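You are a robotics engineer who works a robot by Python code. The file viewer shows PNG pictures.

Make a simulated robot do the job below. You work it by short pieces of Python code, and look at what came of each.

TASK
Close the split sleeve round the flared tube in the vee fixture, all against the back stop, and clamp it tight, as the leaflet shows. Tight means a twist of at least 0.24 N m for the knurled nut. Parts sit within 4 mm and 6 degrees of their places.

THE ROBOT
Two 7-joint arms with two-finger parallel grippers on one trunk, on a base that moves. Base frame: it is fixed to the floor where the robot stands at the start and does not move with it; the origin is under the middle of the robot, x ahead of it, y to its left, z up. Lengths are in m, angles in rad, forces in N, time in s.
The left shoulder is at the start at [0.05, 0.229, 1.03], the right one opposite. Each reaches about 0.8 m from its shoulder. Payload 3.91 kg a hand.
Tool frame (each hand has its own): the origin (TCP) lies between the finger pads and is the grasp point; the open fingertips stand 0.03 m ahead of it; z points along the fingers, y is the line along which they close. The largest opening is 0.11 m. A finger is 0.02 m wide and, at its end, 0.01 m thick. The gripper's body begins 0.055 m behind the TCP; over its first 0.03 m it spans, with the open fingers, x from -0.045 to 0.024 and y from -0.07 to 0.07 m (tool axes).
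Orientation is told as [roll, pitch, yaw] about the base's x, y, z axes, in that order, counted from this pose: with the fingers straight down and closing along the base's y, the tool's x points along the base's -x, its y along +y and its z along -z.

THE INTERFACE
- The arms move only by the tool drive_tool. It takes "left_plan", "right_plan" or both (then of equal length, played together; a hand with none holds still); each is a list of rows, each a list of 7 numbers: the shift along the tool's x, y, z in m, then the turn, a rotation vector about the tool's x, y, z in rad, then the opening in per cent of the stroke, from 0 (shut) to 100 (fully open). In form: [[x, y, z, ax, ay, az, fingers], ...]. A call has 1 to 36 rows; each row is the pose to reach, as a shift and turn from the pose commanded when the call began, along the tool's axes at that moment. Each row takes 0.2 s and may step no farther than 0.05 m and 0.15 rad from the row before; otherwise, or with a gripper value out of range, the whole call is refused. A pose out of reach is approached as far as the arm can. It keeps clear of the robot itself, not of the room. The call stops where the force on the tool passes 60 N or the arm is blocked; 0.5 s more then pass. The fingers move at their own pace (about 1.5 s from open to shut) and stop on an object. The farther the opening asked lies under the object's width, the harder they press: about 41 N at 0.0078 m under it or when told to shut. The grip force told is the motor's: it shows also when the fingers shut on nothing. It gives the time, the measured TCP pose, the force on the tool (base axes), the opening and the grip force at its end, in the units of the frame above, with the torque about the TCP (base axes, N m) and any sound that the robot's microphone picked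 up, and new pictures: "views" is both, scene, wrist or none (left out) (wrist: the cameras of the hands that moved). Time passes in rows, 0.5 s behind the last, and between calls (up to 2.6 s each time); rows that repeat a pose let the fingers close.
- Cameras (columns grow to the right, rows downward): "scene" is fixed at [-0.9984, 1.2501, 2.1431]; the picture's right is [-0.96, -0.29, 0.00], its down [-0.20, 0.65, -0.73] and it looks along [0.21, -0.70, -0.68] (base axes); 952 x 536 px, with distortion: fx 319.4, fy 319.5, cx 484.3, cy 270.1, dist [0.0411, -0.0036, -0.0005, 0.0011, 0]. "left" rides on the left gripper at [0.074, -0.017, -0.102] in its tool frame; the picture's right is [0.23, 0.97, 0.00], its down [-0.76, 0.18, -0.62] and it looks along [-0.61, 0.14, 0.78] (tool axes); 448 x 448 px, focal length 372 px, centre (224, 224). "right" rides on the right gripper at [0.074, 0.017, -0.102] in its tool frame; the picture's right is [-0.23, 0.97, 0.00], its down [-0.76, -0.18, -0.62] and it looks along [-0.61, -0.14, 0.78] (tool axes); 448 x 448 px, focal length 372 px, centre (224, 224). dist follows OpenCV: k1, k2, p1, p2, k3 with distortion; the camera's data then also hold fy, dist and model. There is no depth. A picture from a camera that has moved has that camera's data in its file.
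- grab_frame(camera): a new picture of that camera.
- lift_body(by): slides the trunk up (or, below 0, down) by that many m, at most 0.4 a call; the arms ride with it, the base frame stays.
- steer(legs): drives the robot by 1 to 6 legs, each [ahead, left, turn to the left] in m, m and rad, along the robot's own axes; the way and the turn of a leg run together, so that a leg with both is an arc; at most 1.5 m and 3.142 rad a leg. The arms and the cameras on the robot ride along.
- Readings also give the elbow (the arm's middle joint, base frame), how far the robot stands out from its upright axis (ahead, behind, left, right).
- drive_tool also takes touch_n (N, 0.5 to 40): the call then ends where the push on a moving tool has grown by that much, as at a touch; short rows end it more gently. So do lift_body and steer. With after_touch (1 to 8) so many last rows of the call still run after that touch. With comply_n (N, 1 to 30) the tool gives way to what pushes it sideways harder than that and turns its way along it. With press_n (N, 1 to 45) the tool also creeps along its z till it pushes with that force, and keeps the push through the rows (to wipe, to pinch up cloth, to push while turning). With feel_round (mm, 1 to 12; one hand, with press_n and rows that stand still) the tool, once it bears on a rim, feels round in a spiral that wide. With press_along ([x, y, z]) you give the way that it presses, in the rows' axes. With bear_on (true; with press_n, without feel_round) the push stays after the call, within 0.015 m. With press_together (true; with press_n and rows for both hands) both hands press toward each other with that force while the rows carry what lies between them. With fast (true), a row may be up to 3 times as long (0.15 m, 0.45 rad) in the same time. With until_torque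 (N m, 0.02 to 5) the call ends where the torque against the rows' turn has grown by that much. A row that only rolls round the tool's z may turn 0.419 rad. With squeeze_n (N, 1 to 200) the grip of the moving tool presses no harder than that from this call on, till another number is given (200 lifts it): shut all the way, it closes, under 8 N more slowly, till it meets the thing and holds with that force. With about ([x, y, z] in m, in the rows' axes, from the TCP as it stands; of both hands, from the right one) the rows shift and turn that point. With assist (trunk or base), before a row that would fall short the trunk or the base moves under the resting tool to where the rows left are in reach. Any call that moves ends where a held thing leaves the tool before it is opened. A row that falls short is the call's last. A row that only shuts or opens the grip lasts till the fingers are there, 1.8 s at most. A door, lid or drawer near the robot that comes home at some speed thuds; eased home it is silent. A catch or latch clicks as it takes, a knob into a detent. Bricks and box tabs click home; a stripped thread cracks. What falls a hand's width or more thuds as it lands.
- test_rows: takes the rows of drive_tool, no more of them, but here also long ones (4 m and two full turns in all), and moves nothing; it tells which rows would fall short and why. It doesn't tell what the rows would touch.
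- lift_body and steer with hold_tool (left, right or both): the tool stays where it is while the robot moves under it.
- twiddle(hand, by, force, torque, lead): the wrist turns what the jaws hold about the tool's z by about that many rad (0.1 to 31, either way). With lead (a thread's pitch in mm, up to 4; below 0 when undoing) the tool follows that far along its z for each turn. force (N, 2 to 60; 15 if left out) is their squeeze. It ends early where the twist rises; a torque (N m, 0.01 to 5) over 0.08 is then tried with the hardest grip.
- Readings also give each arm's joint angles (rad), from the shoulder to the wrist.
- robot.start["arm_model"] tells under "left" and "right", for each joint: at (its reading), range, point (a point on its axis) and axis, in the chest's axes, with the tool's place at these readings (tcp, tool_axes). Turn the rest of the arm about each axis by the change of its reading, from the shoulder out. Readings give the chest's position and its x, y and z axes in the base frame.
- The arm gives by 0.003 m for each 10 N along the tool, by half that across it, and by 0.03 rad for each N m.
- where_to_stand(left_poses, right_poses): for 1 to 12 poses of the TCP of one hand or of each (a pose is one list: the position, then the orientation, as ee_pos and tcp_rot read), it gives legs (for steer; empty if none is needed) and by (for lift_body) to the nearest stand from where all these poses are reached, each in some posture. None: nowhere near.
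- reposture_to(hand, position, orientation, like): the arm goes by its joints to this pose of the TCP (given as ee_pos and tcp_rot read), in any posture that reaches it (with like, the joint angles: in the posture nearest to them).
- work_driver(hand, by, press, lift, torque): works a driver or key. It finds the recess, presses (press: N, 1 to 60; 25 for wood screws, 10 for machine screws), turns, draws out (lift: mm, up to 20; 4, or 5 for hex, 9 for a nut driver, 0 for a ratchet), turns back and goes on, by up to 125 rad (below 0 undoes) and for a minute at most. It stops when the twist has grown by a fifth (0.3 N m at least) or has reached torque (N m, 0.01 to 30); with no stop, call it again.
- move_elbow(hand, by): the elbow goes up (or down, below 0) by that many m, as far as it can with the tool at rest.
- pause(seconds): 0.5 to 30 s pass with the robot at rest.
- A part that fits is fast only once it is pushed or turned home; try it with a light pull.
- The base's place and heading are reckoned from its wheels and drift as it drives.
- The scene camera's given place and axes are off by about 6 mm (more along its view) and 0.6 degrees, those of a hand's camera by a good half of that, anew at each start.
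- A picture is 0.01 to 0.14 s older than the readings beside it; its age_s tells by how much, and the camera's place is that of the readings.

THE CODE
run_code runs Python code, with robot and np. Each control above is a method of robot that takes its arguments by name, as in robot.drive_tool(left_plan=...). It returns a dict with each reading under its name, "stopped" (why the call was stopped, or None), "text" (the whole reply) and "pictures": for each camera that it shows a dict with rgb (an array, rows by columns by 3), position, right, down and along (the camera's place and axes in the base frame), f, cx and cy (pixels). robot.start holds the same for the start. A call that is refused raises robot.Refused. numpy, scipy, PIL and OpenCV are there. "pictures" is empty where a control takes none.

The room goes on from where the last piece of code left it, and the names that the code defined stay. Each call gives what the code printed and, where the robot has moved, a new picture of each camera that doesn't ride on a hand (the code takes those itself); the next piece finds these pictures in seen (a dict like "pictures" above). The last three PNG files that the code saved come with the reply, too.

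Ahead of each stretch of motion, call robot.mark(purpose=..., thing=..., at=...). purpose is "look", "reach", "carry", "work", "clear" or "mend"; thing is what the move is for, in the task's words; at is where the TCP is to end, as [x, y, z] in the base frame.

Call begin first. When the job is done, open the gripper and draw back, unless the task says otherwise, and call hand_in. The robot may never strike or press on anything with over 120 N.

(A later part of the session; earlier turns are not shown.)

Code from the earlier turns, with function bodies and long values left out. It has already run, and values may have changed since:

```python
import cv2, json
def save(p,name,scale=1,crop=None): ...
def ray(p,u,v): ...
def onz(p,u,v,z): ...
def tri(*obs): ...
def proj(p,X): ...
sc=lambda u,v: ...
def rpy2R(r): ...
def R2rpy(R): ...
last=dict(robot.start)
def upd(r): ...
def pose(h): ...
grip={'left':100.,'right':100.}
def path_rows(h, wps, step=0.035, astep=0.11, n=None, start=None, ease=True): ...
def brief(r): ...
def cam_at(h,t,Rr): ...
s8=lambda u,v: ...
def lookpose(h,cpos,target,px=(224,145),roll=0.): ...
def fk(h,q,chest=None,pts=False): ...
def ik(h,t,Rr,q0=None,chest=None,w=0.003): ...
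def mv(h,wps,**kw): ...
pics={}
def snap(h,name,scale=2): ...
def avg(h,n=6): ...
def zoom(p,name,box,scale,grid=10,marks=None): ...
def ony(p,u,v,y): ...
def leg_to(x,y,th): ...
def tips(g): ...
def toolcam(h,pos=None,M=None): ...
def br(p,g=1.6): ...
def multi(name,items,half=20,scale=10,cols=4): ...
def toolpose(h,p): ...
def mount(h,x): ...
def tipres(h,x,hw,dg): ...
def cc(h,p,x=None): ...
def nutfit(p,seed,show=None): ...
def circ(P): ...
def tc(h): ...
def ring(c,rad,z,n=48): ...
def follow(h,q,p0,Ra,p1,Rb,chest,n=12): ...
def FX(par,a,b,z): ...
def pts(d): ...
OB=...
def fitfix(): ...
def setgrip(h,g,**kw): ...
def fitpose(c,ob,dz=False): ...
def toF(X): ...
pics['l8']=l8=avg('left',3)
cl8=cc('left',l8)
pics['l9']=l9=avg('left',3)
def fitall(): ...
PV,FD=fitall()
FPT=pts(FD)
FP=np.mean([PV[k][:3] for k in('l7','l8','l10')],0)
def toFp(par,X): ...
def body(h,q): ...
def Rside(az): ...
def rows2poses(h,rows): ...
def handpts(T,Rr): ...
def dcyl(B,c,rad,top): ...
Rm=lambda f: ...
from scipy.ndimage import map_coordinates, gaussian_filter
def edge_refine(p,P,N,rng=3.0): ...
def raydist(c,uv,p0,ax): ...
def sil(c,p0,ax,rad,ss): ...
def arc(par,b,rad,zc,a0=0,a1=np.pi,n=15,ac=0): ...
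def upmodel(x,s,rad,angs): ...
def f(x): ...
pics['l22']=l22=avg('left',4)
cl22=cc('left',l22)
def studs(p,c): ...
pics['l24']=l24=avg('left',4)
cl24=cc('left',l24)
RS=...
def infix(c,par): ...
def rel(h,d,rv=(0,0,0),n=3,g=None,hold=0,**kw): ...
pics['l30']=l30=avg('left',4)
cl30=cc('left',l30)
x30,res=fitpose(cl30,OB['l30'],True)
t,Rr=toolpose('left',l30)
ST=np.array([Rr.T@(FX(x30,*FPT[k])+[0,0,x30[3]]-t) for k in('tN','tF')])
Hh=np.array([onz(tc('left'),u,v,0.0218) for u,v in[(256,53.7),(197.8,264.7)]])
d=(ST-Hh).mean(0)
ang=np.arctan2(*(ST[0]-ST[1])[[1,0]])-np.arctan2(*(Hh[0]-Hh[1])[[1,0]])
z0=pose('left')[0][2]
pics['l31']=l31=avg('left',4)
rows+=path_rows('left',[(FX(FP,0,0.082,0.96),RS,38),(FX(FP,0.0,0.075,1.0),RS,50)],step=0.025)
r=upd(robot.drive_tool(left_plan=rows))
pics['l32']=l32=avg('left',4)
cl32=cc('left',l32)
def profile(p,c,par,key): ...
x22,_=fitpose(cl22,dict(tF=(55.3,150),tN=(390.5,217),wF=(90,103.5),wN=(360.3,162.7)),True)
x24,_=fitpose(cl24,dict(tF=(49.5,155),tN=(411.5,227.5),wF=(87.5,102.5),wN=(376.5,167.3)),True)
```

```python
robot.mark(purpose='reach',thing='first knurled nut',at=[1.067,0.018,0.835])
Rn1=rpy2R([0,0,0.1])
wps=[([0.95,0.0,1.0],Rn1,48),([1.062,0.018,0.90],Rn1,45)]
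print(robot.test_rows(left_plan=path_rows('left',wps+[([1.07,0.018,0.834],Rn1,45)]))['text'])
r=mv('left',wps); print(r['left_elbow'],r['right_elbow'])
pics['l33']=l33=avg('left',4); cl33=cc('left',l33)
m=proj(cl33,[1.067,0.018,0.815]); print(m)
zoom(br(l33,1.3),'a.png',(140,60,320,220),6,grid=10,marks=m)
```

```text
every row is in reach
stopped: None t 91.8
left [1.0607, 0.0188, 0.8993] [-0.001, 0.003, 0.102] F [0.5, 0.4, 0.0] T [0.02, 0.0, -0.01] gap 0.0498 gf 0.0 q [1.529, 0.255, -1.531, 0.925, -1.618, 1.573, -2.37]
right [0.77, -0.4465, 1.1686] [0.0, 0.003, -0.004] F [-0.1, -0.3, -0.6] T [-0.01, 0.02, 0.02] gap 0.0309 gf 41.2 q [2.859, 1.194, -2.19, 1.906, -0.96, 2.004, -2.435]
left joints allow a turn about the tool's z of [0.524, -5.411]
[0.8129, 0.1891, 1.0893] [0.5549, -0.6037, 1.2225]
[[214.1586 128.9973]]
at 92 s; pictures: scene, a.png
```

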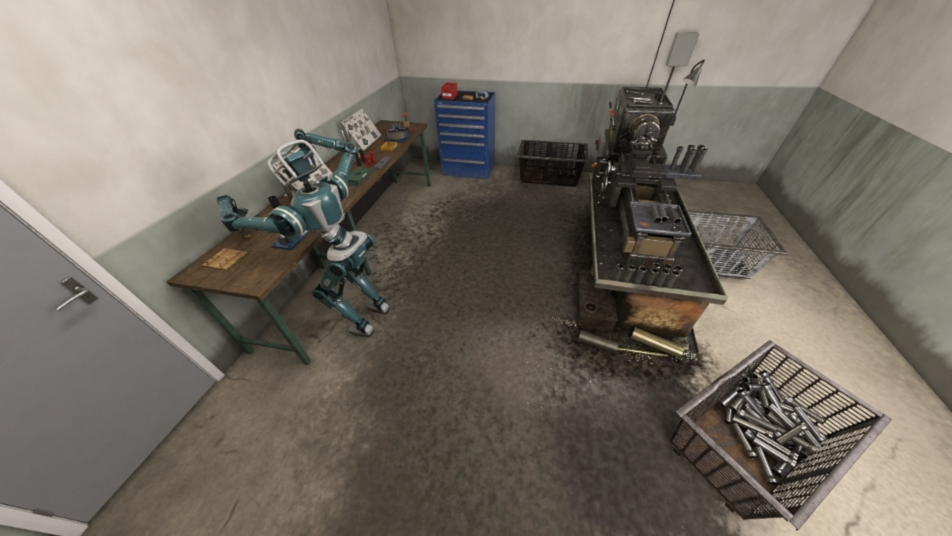

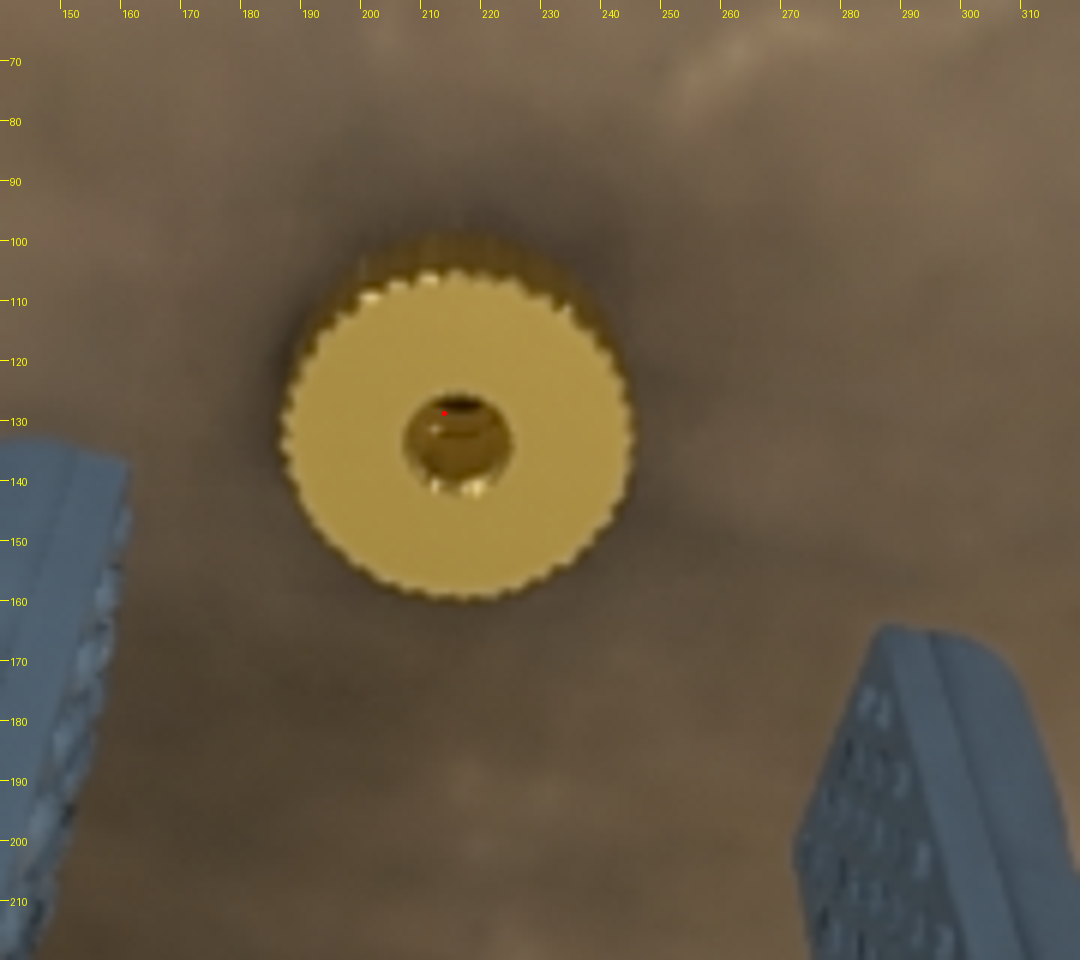

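```python
Pn=nutfit(l33,(216,150)); cN,rN=circ(np.array([onz(cl33,u,v,0.815) for u,v in Pn])); print(cN,rN)
t,Rr=toolpose('left',l33); tp,_=pose('left'); off=(tp-t)*0.5; print(off)
r=mv('left',[([cN[0]+off[0],cN[1]+off[1],0.86],Rn1,44),([cN[0]+off[0],cN[1]+off[1],0.835],Rn1,42)],step=0.014)
pics['l34']=l34=avg('left',4)
Pn=nutfit(l34,(230,212))
for zt in(0.018,0.02,0.022): print(zt,circ(np.array([onz(tc('left'),u,v,zt) for u,v in Pn])))
zoom(br(l34,1.3),'a.png',(140,100,320,260),6,grid=10,marks=Pn)
```

```text
[1.0692 0.0201] 0.015435380240506126
[ 0.0001 -0.0005  0.0001]
stopped: None t 93.4
left [1.0705, 0.0198, 0.8357] [0.002, 0.0, 0.1] F [-0.3, 0.0, -1.2] T [-0.03, 0.02, -0.03] gap 0.0465 gf 0.1 q [1.433, 0.195, -1.562, 0.794, -1.656, 1.463, -2.436]
right [0.7701, -0.4465, 1.1685] [0.0, 0.003, -0.004] F [1.0, 0.7, -0.8] T [-0.01, 0.0, 0.06] gap 0.0309 gf 41.2 q [2.859, 1.194, -2.19, 1.906, -0.96, 2.004, -2.435]
left joints allow a turn about the tool's z of [0.524, -5.411]
0.018 (array([-0.1086,  0.0452]), np.float64(0.1459620243055619))
0.02 (array([-0.1117,  0.0462]), np.float64(0.14836389762426905))
0.022 (array([-0.1147,  0.0472]), np.float64(0.15076577094297638))
at 93 s; pictures: scene, a.png
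```

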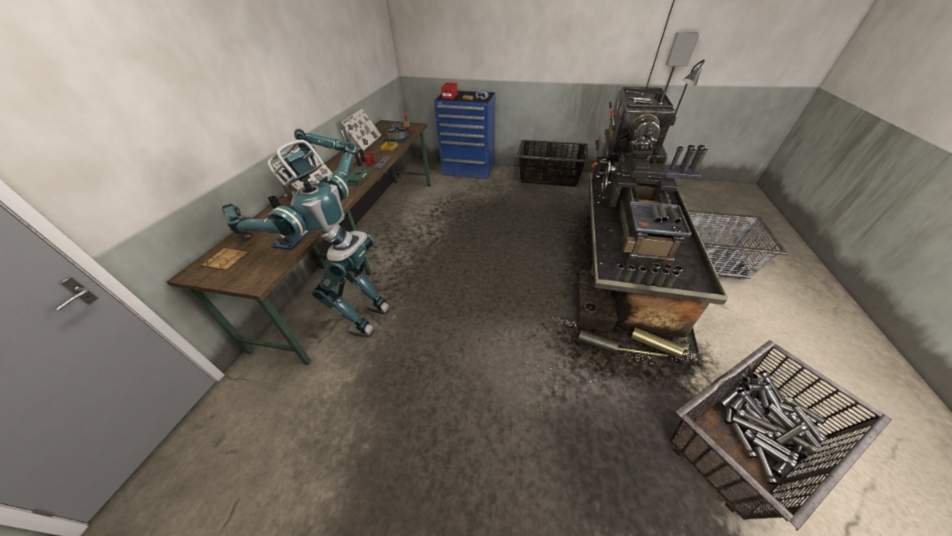

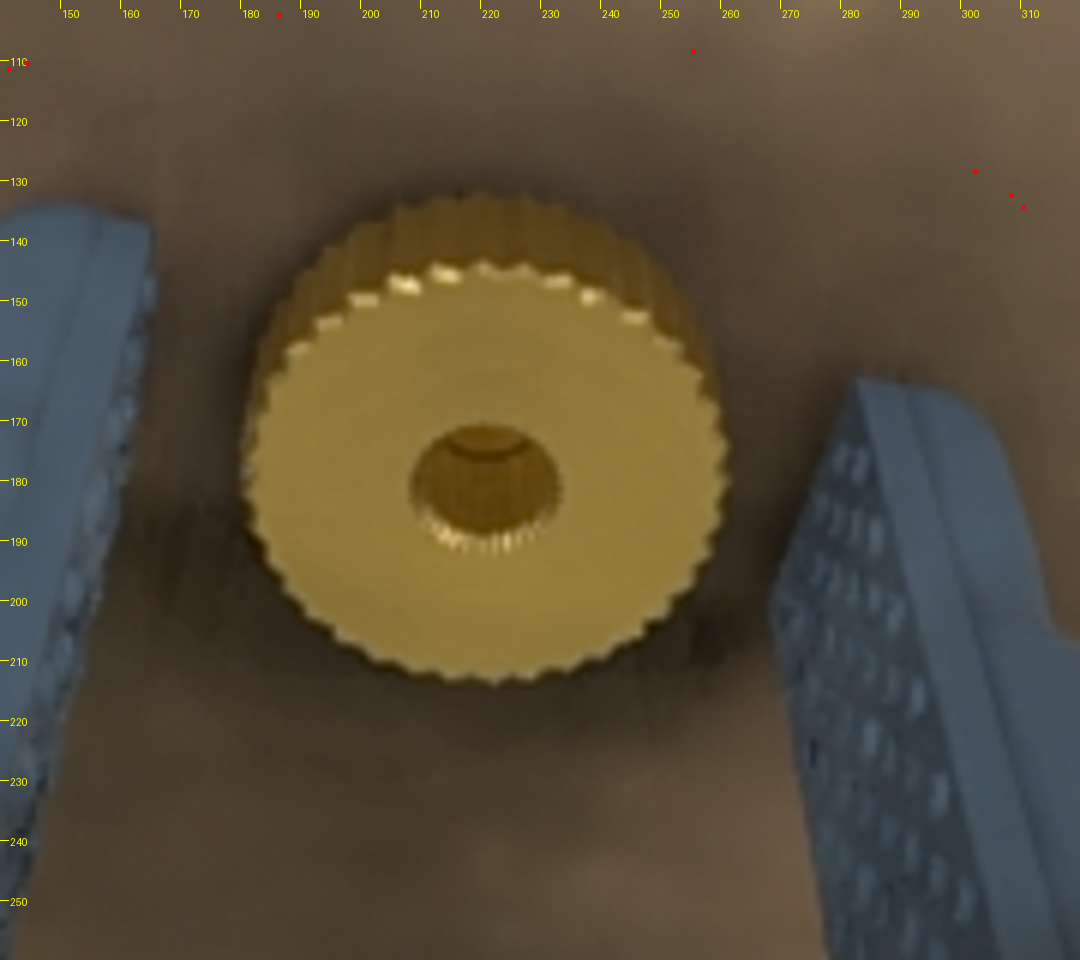

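```python
Pn=nutfit(l34,(221,202))
for zt in(0.018,0.02,0.022): print(zt,circ(np.array([onz(tc('left'),u,v,zt) for u,v in Pn])))
cN,rN=circ(np.array([onz(tc('left'),u,v,0.021) for u,v in Pn])); print(cN)
if np.abs(cN).max()<0.004:
    rows=[[float(cN[0]),float(cN[1]),0.001,0,0,0,38.],[float(cN[0]),float(cN[1]),0.001,0,0,0,18.]]
    r=upd(robot.drive_tool(left_plan=rows)); grip['left']=18.; brief(r)
    pics['l35']=l35=avg('left',4); Pn=nutfit(l35,(224,205))
    for zt in(0.019,0.02,0.021): print(zt,circ(np.array([onz(tc('left'),u,v,zt) for u,v in Pn])))
    save(br(l35,1.3),'a.png',2)
# plan the right hand's way to the near stud
SN=FX(FP,*FPT['tN']); SF=FX(FP,*FPT['tF']); print(SN,SF)
Rr1=rpy2R([0,0,-0.7])
wR=[([0.75,-0.24,1.08],rpy2R([0,0,-0.35]),18),([SN[0],SN[1],0.985],Rr1,18)]
rows=path_rows('right',wR); print(len(rows),robot.test_rows(right_plan=rows)['text'])
q=np.array(last['right_joint angles'])
for T,Rr in rows2poses('right',rows):
    q,e1,e2=ik('right',T,Rr,q); print(T,np.round(q,2),fk('right',q,None,True)[2][3])
```

```text
0.018 (array([ 0.0029, -0.0001]), np.float64(0.01535299522498755))
0.02 (array([0.0016, 0.0002]), np.float64(0.015605635935943569))
0.022 (array([0.0004, 0.0005]), np.float64(0.015858276646899594))
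[0.001  0.0003]
stopped: None t 94.1
left [1.0702, 0.0208, 0.8351] [0.002, -0.002, 0.099] F [0.5, -0.7, 0.9] T [0.0, 0.0, 0.01] gap 0.0304 gf 41.2 q [1.431, 0.202, -1.564, 0.806, -1.658, 1.463, -2.431]
right [0.77, -0.4466, 1.1685] [0.0, 0.003, -0.004] F [-0.3, 0.2, -0.6] T [0.0, 0.0, -0.01] gap 0.0309 gf 41.0 q [2.859, 1.194, -2.19, 1.906, -0.96, 2.004, -2.435]
left joints allow a turn about the tool's z of [0.524, -5.411]
0.019 (array([ 0.0013, -0.0001]), np.float64(0.015297290866943024))
0.02 (array([0.0007, 0.    ]), np.float64(0.01542212579327539))
0.021 (array([0.0001, 0.0002]), np.float64(0.015546960719607749))
[ 0.7314 -0.0674  0.912 ] [ 0.827  -0.0577  0.912 ]
13 every row is in reach
[ 0.7677 -0.4228  1.1583] [ 2.85  1.17 -2.19  1.97 -0.93  1.94 -2.32] [ 0.5598 -0.6037  1.2292]
[ 0.7651 -0.3963  1.147 ] [ 2.84  1.13 -2.2   2.04 -0.89  1.86 -2.21] [ 0.5651 -0.5979  1.2393]
[ 0.7623 -0.3673  1.1345] [ 2.82  1.07 -2.19  2.1  -0.86  1.77 -2.09] [ 0.5727 -0.5889  1.2528]
[ 0.7593 -0.3362  1.1212] [ 2.79  1.   -2.19  2.15 -0.83  1.67 -1.97] [ 0.5831 -0.5759  1.2695]
[ 0.7561 -0.3034  1.1072] [ 2.76  0.9  -2.17  2.19 -0.8   1.55 -1.84] [ 0.5963 -0.5578  1.2883]
[ 0.7529 -0.2697  1.0927] [ 2.73  0.79 -2.16  2.22 -0.78  1.44 -1.71] [ 0.6119 -0.534   1.3077]
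[ 0.7496 -0.2359  1.0777] [ 2.69  0.67 -2.14  2.23 -0.76  1.33 -1.59] [ 0.6286 -0.5049  1.3255]
[ 0.7461 -0.2037  1.06  ] [ 2.66  0.55 -2.12  2.23 -0.75  1.22 -1.46] [ 0.6451 -0.4723  1.3396]
[ 0.7427 -0.1726  1.0429] [ 2.63  0.42 -2.11  2.22 -0.73  1.12 -1.34] [ 0.6599 -0.4368  1.3499]
[ 0.7395 -0.1429  1.0266] [ 2.61  0.3  -2.1   2.19 -0.72  1.04 -1.23] [ 0.6719 -0.4005  1.356 ]
[ 0.7365 -0.1153  1.0114] [ 2.58  0.19 -2.09  2.15 -0.71  0.97 -1.14] [ 0.6808 -0.3657  1.3581]
[ 0.7338 -0.09    0.9975] [ 2.57  0.09 -2.09  2.11 -0.69  0.92 -1.06] [ 0.6869 -0.3337  1.3571]
[ 0.7314 -0.0674  0.985 ] [ 2.55 -0.01 -2.08  2.06 -0.68  0.88 -0.99] [ 0.6908 -0.3056  1.3538]
at 94 s; pictures: scene, a.png
```

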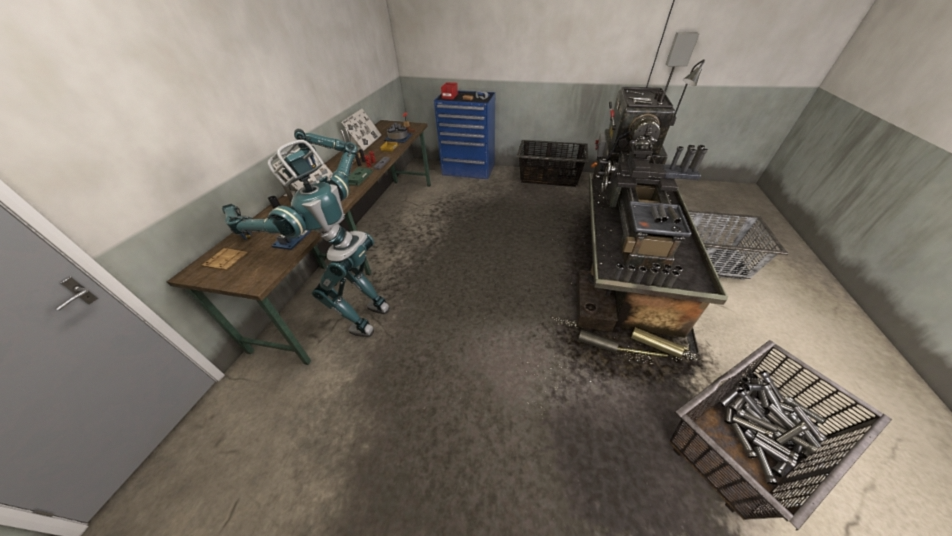

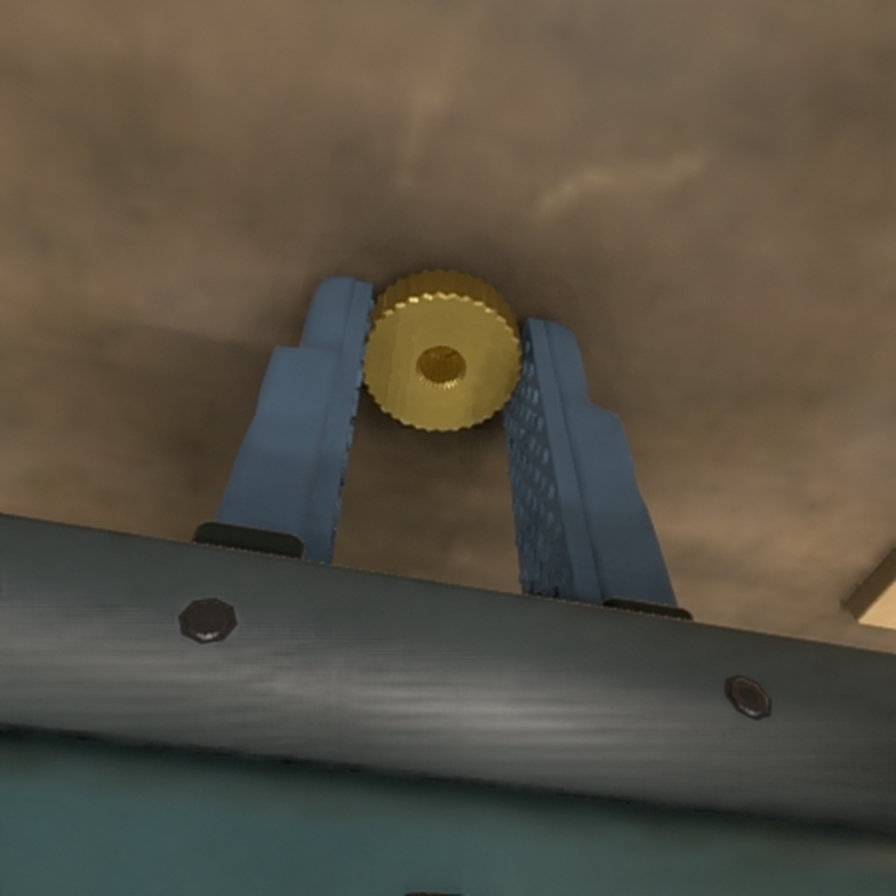

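```python
t,_=pose('left')
wL=[(t+[-0.005,0.005,0.06],Rn1,18),([1.0,0.12,0.99],rpy2R([0,0,1.0]),18)]
n=14; rl=path_rows('left',wL,n=n); rr=path_rows('right',wR,n=n)
tr=robot.test_rows(left_plan=rl,right_plan=rr)['text']; print(tr)
robot.mark(purpose='carry',thing='knurled nut onto the near stud',at=[float(SN[0]),float(SN[1]),0.94])
if 'fall short' not in tr:
    r=upd(robot.drive_tool(left_plan=rl,right_plan=rr)); brief(r); print(r['left_elbow'],r['right_elbow'])
    pics['r8']=r8=avg('right',4); cr8=cc('right',r8)
    zoom(br(r8,1.3),'a.png',(0,0,448,330),3,grid=20,marks=proj(cr8,np.array([FX(FP,*v) for k,v in FPT.items()])))
```

```text
every row is in reach
stopped: None t 97.4
left [0.9983, 0.1214, 0.9892] [0.004, -0.002, 0.996] F [-0.7, 0.0, -0.8] T [0.02, 0.01, 0.02] gap 0.03 gf 40.7 q [1.662, 0.649, -1.459, 1.379, -1.532, 1.752, -1.405]
right [0.7278, -0.0666, 0.985] [0.0, 0.004, -0.699] F [0.4, 0.3, -1.0] T [0.03, 0.03, 0.02] gap 0.0309 gf 41.4 q [2.417, 0.063, -1.974, 2.061, -0.841, 0.993, -0.853]
left joints allow a turn about the tool's z of [1.571, -4.363]
right joints allow a turn about the tool's z of [1.745, -2.443]
[0.765, 0.3032, 1.13] [0.7164, -0.3251, 1.3273]
at 97 s; pictures: scene, a.png
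```

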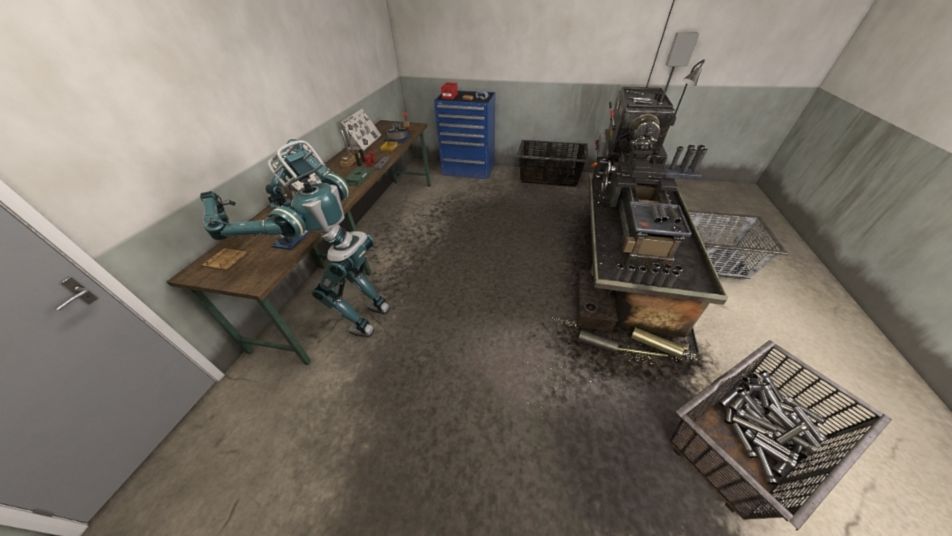

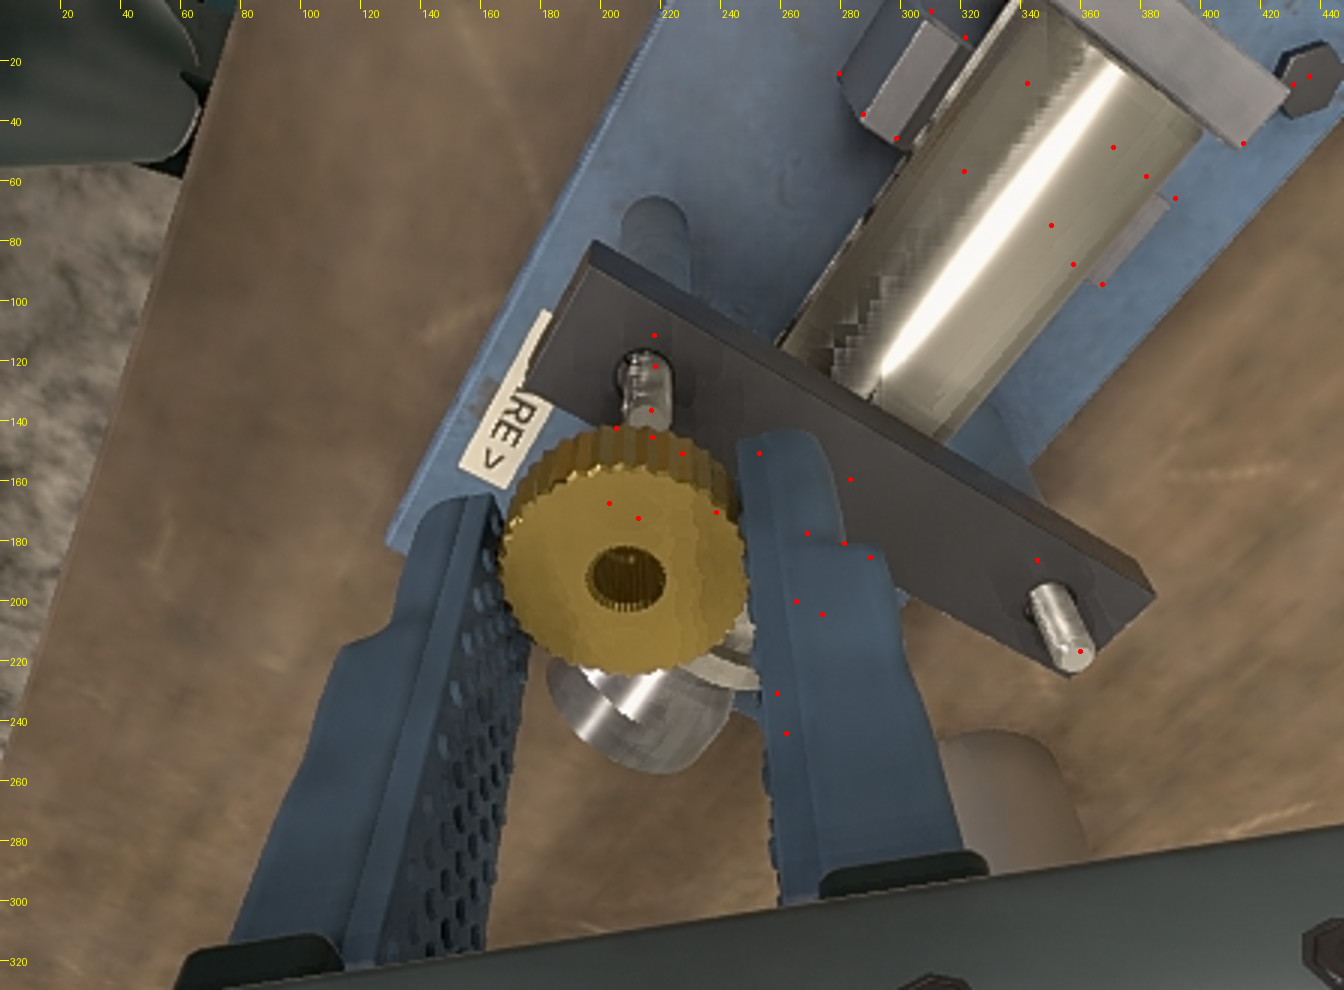

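```python
b8=br(r8,1.4); allm=proj(cr8,np.array([FX(FP,*v) for k,v in FPT.items()]))
multi('a.png',[(b8,(216,130),allm),(b8,(355,210),allm),(b8,(297,30),allm),(b8,(422,32),allm),(b8,(378,80),allm),(b8,(140,175),allm)],half=24,scale=10,cols=3)
Pn=nutfit(r8,(209,213))
for zt in(0.019,0.02,0.021): print(zt,circ(np.array([onz(tc('right'),u,v,zt) for u,v in Pn])))
```

```text
0.019 (array([-0.0002, -0.0002]), np.float64(0.015559119134361058))
0.02 (array([-0.0008, -0.0004]), np.float64(0.01569262933906111))
0.021 (array([-0.0015, -0.0006]), np.float64(0.015826139543761157))
at 97 s; pictures: a.png
```

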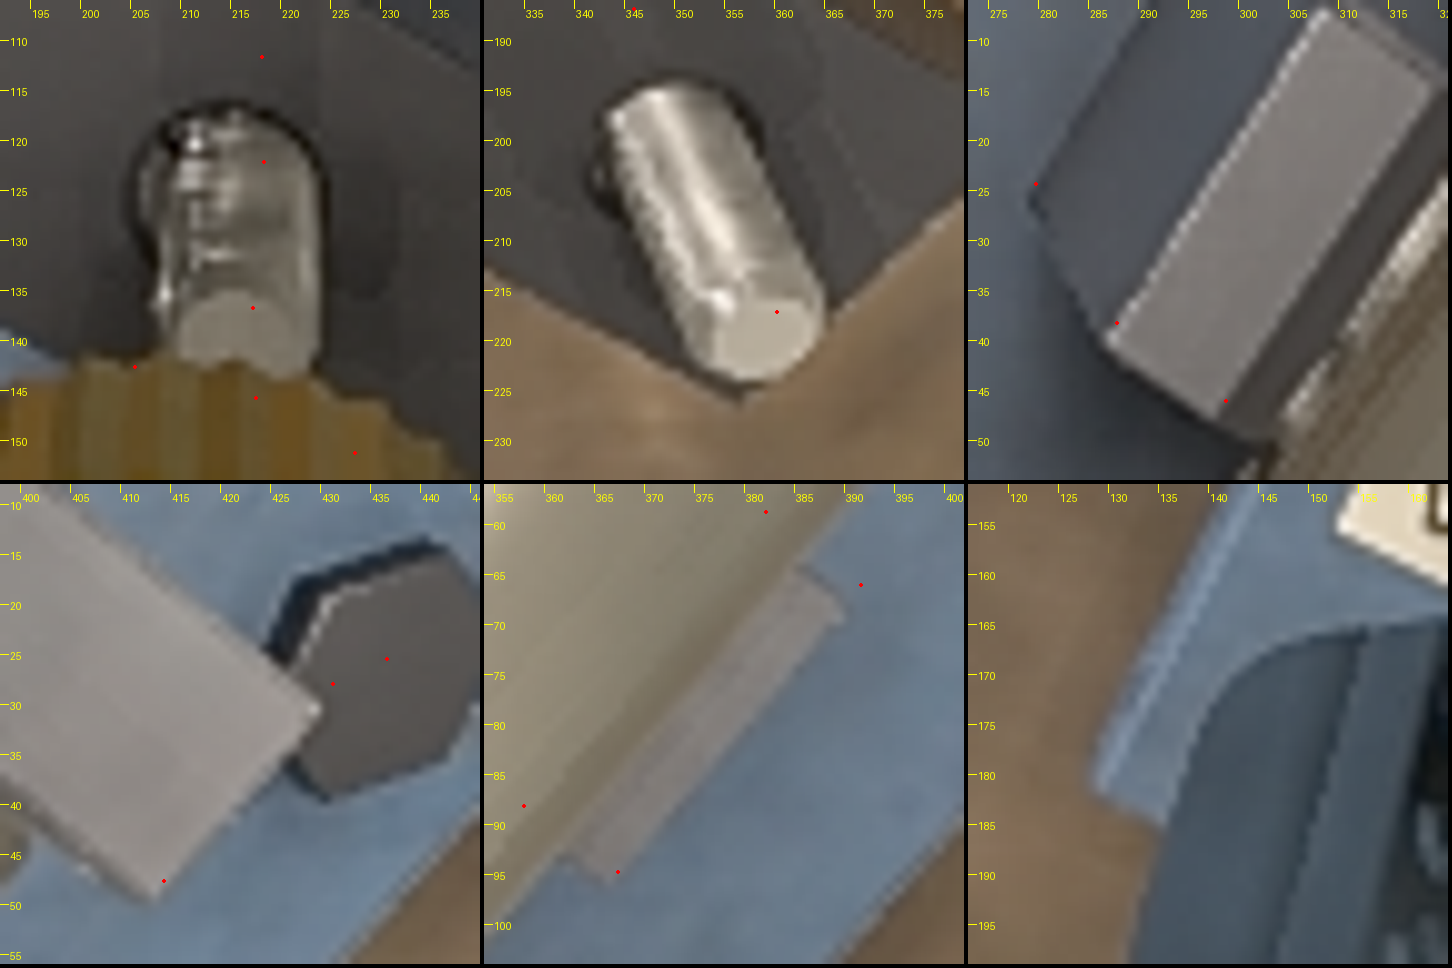

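```python
OB['r8']=dict(tN=(215.8,140.3),tF=(359.2,219.8),v1rN=(286.5,40),v1lN=(308.6,6.3),v1rn=(297.7,47.8),v1ln=(319.7,14.3),v1rB=(278.9,26),sFi=(413.2,50),sFo=(430.3,30.3),v1lF=(390.3,69),v1rF=(366.3,96.4),bFL=(436,27.8))
x8,res=fitpose(cr8,OB['r8'],True); print(x8,res)
t,Rr=toolpose('right',r8); S_=Rr.T@(FX(x8,*FPT['tN'])+[0,0,x8[3]]-t); print(S_, onz(tc('right'),215.8,140.3,S_[2]),R2rpy(Rr))
nutc=np.array([-0.0007,-0.0004]); 
dz=S_[2]-0.0348-0.004
print(S_[:2]-nutc,dz)
r=rel('right',(S_[0]-nutc[0],S_[1]-nutc[1],dz),n=4)
pics['r9']=r9=avg('right',4); cr9=cc('right',r9); b9=br(r9,1.4)
allm=proj(cr9,np.array([FX(x8,*v)+[0,0,x8[3]] for k,v in FPT.items()]))
zoom(b9,'a.png',(0,0,448,330),3,grid=20,marks=allm)
```

```text
[0.7708 0.0167 0.1011 0.0014] [-0.3 -0.6 -0.1  0.  -0.1  0.5  0.4 -0.3 -0.2  0.5  0.6  0.3 -0.4  0.3
  0.1  0.  -0.1  0.1  0.3 -0.7 -0.   0.6 -0.2 -0.5  0. ]
[-0.0044  0.0002  0.0719] [-0.0048  0.0003  0.0719] [-0.0002  0.005  -0.6984]
[-0.0037  0.0006] 0.0331039082728871
stopped: None t 98.5
left [0.998, 0.1202, 0.9903] [0.005, -0.002, 0.994] F [0.2, 0.1, -1.5] T [-0.01, -0.03, 0.01] gap 0.03 gf 42.0 q [1.663, 0.649, -1.459, 1.379, -1.532, 1.754, -1.408]
right [0.7334, -0.0715, 0.9523] [-0.001, 0.005, -0.698] F [0.2, 0.0, -0.6] T [0.04, -0.02, 0.0] gap 0.0309 gf 40.9 q [2.386, 0.021, -2.051, 2.084, -0.899, 0.899, -0.836]
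right joints allow a turn about the tool's z of [1.92, -2.443]
at 99 s; pictures: scene, a.png
```

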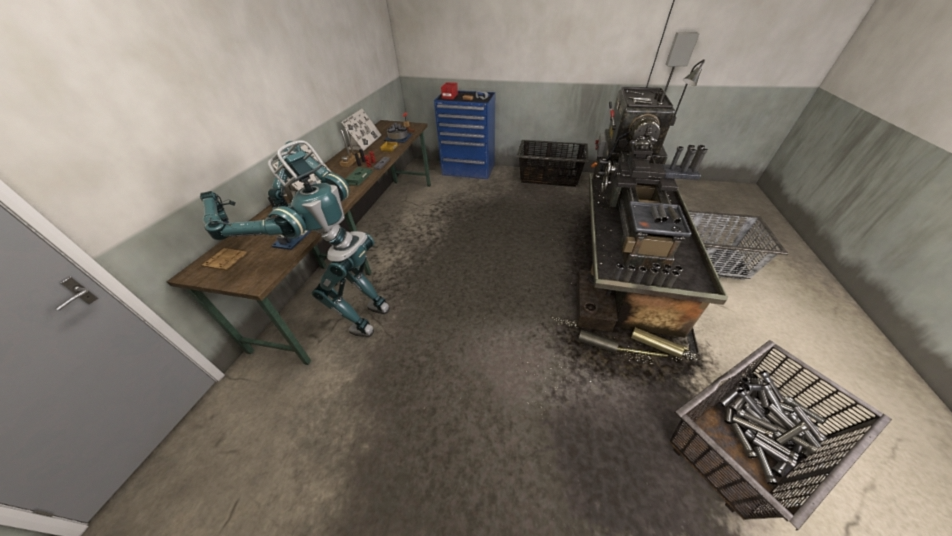

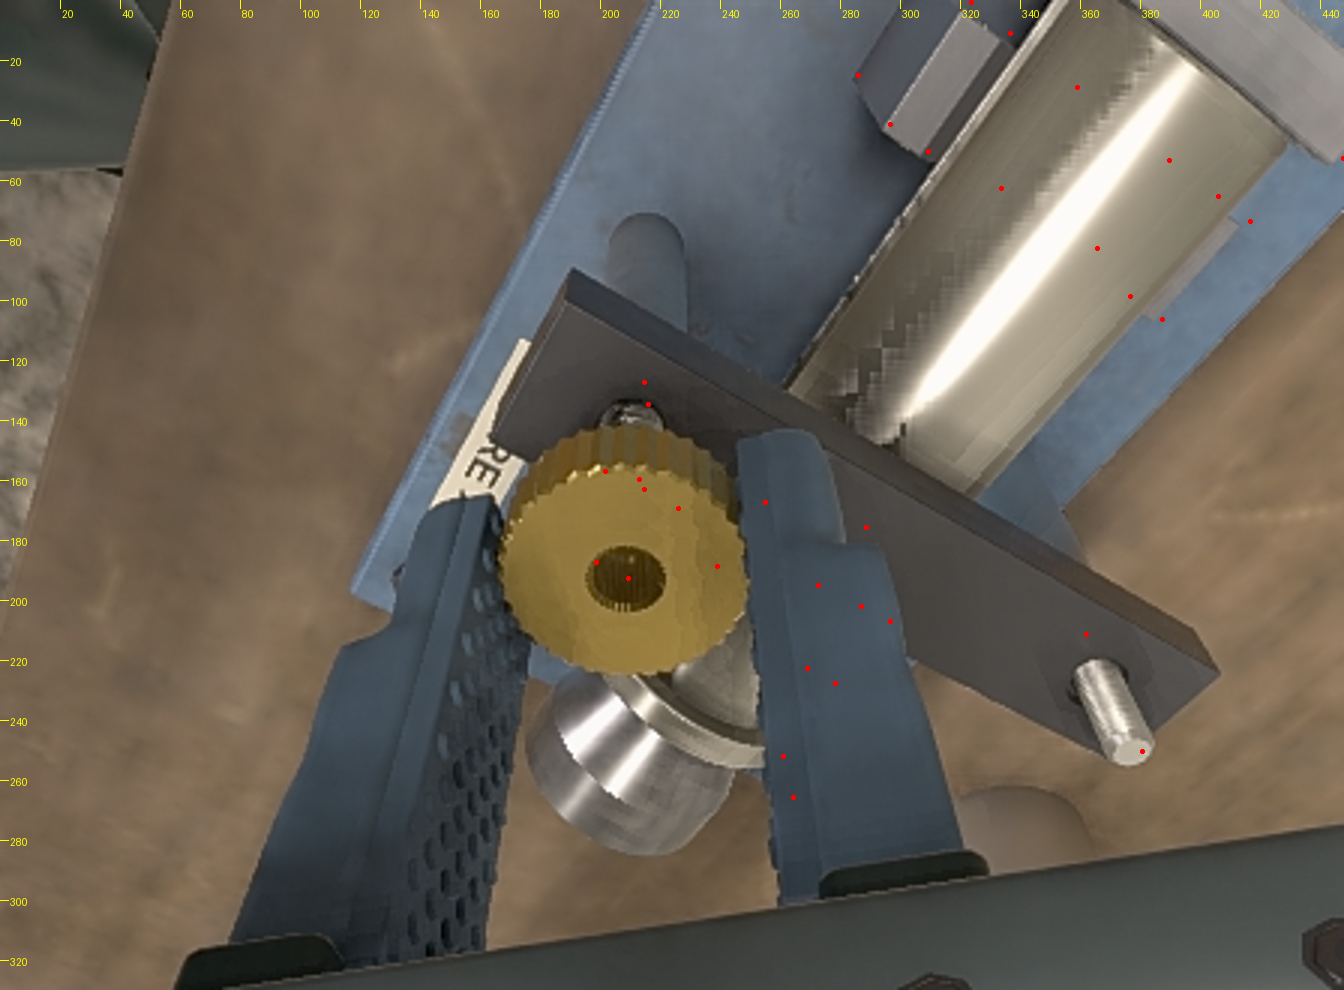

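```python
multi('a.png',[(b9,(212,140)),(b9,(372,240)),(b9,(300,36)),(b9,(325,16)),(b9,(424,60)),(b9,(390,95))],half=24,scale=10,cols=3)
```

```text
at 99 s; pictures: a.png
```

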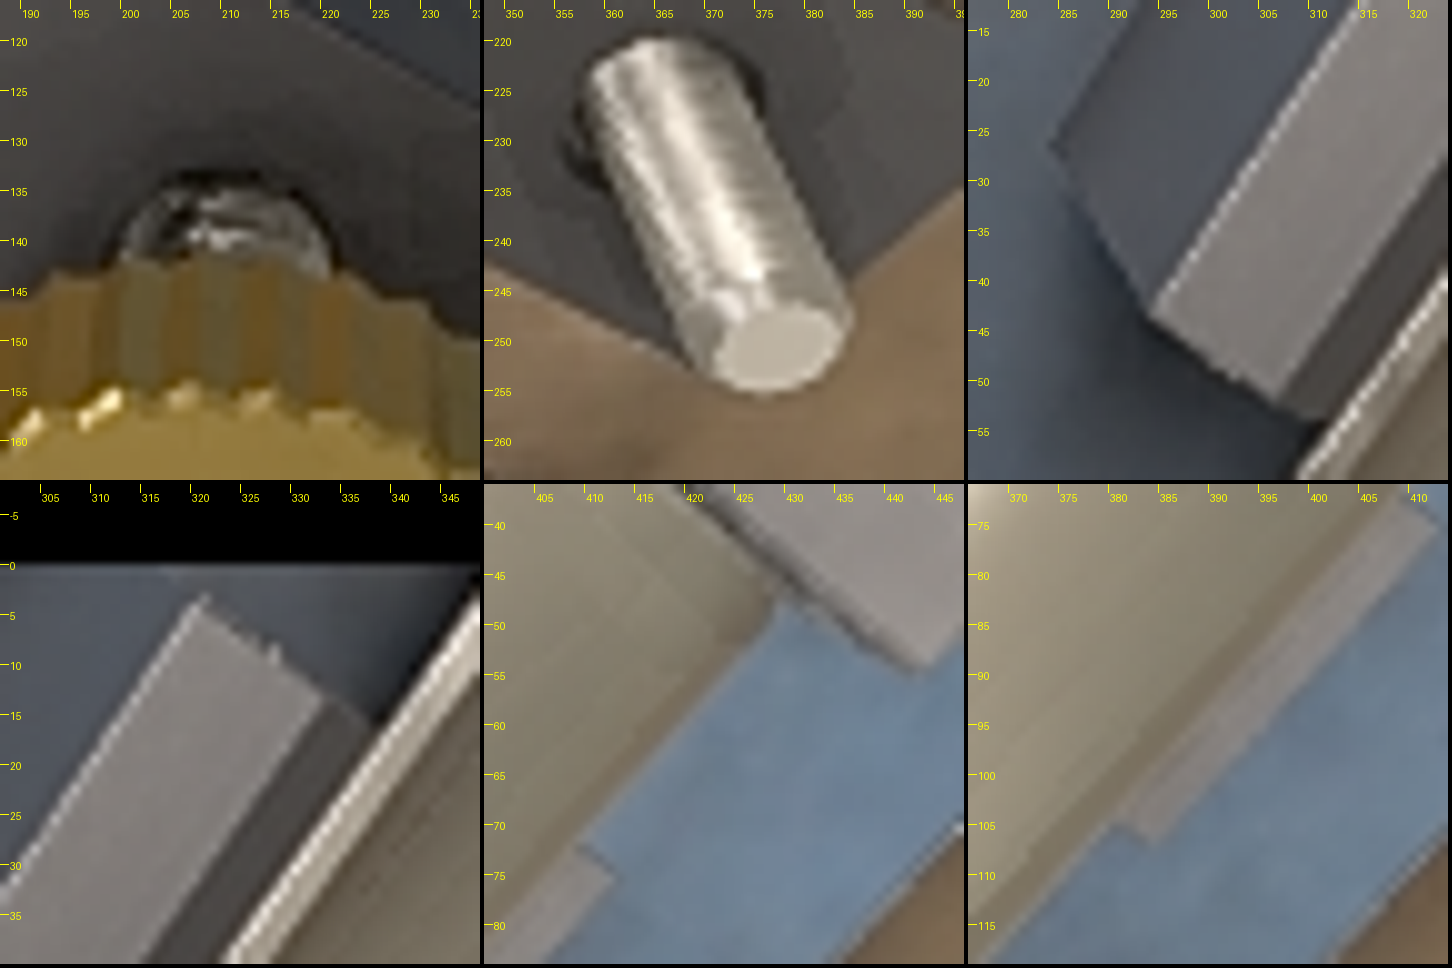

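```python
OB['r9']=dict(tF=(377.2,250.6),v1rN=(294,43.2),v1lN=(320.9,3.4),v1rn=(306.7,52.3),v1ln=(333.8,13.1),v1rB=(283.9,26.6),sFi=(443.8,55),v1lF=(413.3,75.4),v1rF=(384,107.3))
x9,res=fitpose(cr9,OB['r9'],True); print(x9,res)
t,Rr=toolpose('right',r9); S_=Rr.T@(FX(x9,*FPT['tN'])+[0,0,x9[3]]-t); print(S_,S_[:2]-nutc)
d=S_[:2]-nutc
if np.abs(d).max()<0.004:
    z0=pose('right')[0][2]
    rows=[[float(d[0]),float(d[1]),float(z),0,0,0,18.] for z in [0.0005,0.002,0.0035,0.005,0.0065,0.008,0.010,0.012,0.014,0.016,0.018,0.020,0.022,0.024,0.026]]
    r=upd(robot.drive_tool(right_plan=rows,touch_n=5)); brief(r); print(z0-pose('right')[0][2],toF(pose('right')[0]))
    pics['r10']=r10=avg('right',4); save(br(r10,1.3),'a.png',2)
```

```text
[0.7707 0.0152 0.0996 0.0003] [ 0.1 -0.1 -0.  -0.1 -0.  -0.4 -0.1 -0.1  0.1  0.1  0.   0.2 -0.4 -0.
  0.1 -0.   0.3  0.5  0. ]
[0.0018 0.0003 0.0397] [0.0025 0.0007]
stopped: stopped in row 6 (right hand): the force on the tool changed by as much as was asked; the commanded pose now lies on the row's line, as far along as the tool got t 100.3
left [0.9978, 0.1202, 0.9902] [0.005, -0.002, 0.994] F [0.3, 0.5, -1.1] T [0.01, -0.04, -0.02] gap 0.03 gf 41.0 q [1.663, 0.649, -1.459, 1.377, -1.532, 1.754, -1.408]
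right [0.7325, -0.0671, 0.9475] [-0.001, 0.005, -0.698] F [-0.1, -0.3, 1.6] T [-0.03, 0.04, -0.01] gap 0.0309 gf 41.0 q [2.377, 0.003, -2.053, 2.077, -0.908, 0.888, -0.826]
right joints allow a turn about the tool's z of [1.92, -2.443]
stopped in row 6 (right hand) the force on the tool changed by as much as was asked; the commanded pose now lies on the row's line, as far along as the tool got
0.0048000000000000265 [-0.0469  0.0807  0.9475]
at 100 s; pictures: scene, a.png
```

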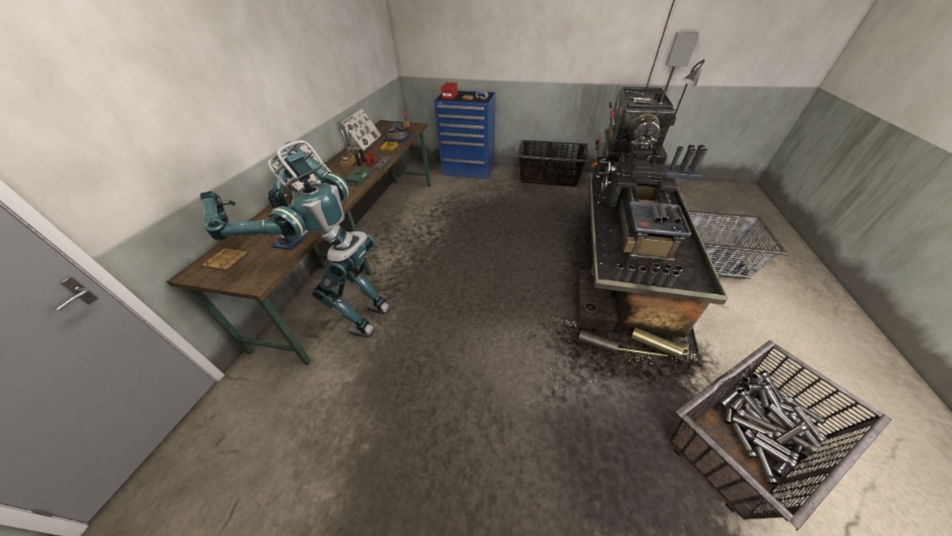

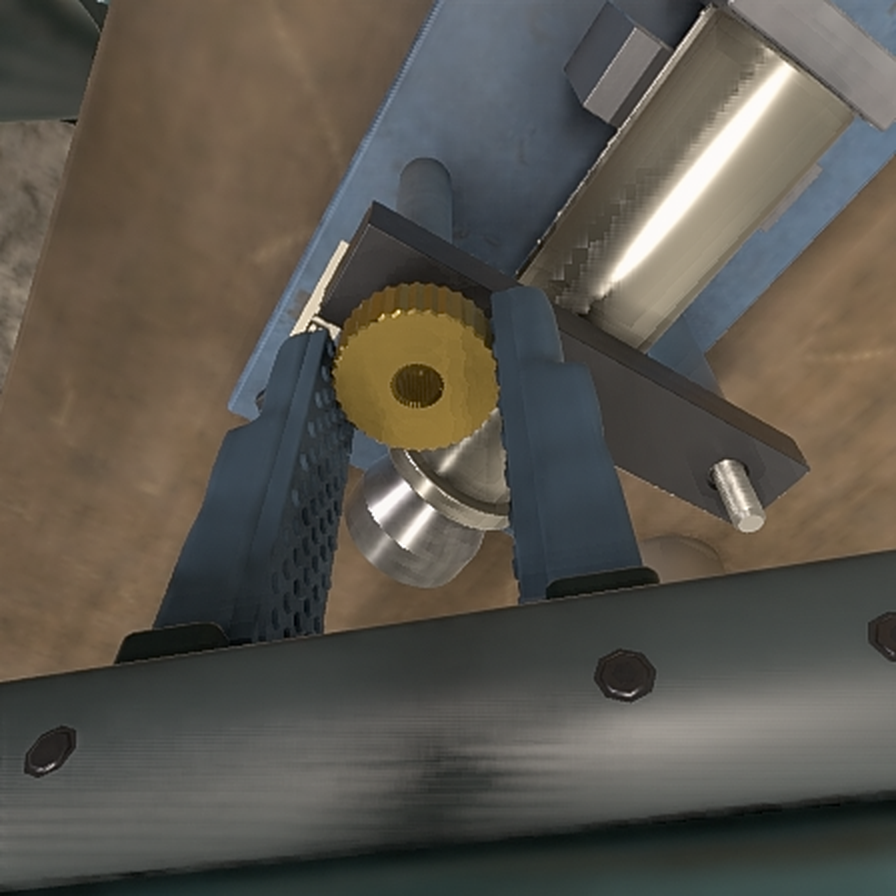

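```python
def track(p0,p1,ob,win=13):
    a=cv2.cvtColor(np.clip(p0['rgb'],0,255).astype(np.uint8),cv2.COLOR_RGB2GRAY); b=cv2.cvtColor(np.clip(p1['rgb'],0,255).astype(np.uint8),cv2.COLOR_RGB2GRAY)
    P=np.array(list(ob.values()),np.float32)-0.5
    Q,st,er=cv2.calcOpticalFlowPyrLK(a,b,P[:,None],None,winSize=(win,win),maxLevel=2,criteria=(3,60,0.001))
    return {k:tuple(q[0]+0.5) for k,q,s,e in zip(ob,Q,st,er) if s[0] and e[0]<12 and 4<q[0,0]<444 and q[0,1]>4}
def studrel(h,p,ob,key):
    c=cc(h,p); x,res=fitpose(c,ob,True); t,Rr=toolpose(h,p)
    return Rr.T@(FX(x,*FPT[key])+[0,0,x[3]]-t),round(float(np.std(res)),2)
OB['r10']=track(r9,r10,OB['r9']); print(OB['r10'])
S_,e=studrel('right',r10,OB['r10'],'tN'); print(S_,e,S_[:2]-nutc)
```

```text
{'tF': (np.float32(375.34714), np.float32(261.52408)), 'v1rN': (np.float32(291.18982), np.float32(52.672985)), 'v1lN': (np.float32(318.30444), np.float32(13.031109)), 'v1rn': (np.float32(304.25482), np.float32(61.573654)), 'v1ln': (np.float32(331.7627), np.float32(22.19606)), 'v1rB': (np.float32(281.09866), np.float32(34.774605)), 'sFi': (np.float32(442.07346), np.float32(65.07484)), 'v1lF': (np.float32(412.00998), np.float32(84.31743)), 'v1rF': (np.float32(382.64786), np.float32(116.41215))}
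[-0.0011 -0.0019  0.035 ] 0.24 [-0.0004 -0.0015]
at 100 s; pictures: none, as the robot has not moved
```

```python
z0=pose('right')[0][2]
rows=[[-0.0002,-0.0007,0,0,0,0,18.]]+[[-0.0004,-0.0014,0,0,0,0,18.]]*5
r=upd(robot.drive_tool(right_plan=rows,press_n=6)); brief(r); print(z0-pose('right')[0][2])
pics['r11']=r11=avg('right',4); save(br(r11,1.3),'a.png',2)
OB['r11']=track(r10,r11,OB['r10']); S_,e=studrel('right',r11,OB['r11'],'tN'); print(S_,e,S_[:2]-nutc)
Pn=nutfit(r11,(209,213)); print(circ(np.array([onz(tc('right'),u,v,0.02) for u,v in Pn])))
```

```text
stopped: None t 101.6
left [0.9978, 0.1203, 0.9902] [0.005, -0.002, 0.994] F [0.8, -0.4, -0.8] T [-0.01, 0.03, 0.03] gap 0.03 gf 40.7 q [1.663, 0.649, -1.459, 1.379, -1.532, 1.754, -1.408]
right [0.7324, -0.0673, 0.9475] [0.004, 0.005, -0.697] F [1.3, 1.4, 5.0] T [0.03, 0.01, -0.02] gap 0.0309 gf 41.3 q [2.379, 0.005, -2.054, 2.082, -0.911, 0.883, -0.822]
left_mean force [0.07, -0.07, -1.05]
right_mean force [1.16, 1.13, 4.62]
right joints allow a turn about the tool's z of [1.92, -2.443]
0.0
[-0.0012 -0.0019  0.0351] 0.2 [-0.0005 -0.0015]
(array([-0.0008, -0.0005]), np.float64(0.015666303868807345))
at 102 s; pictures: scene, a.png
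```

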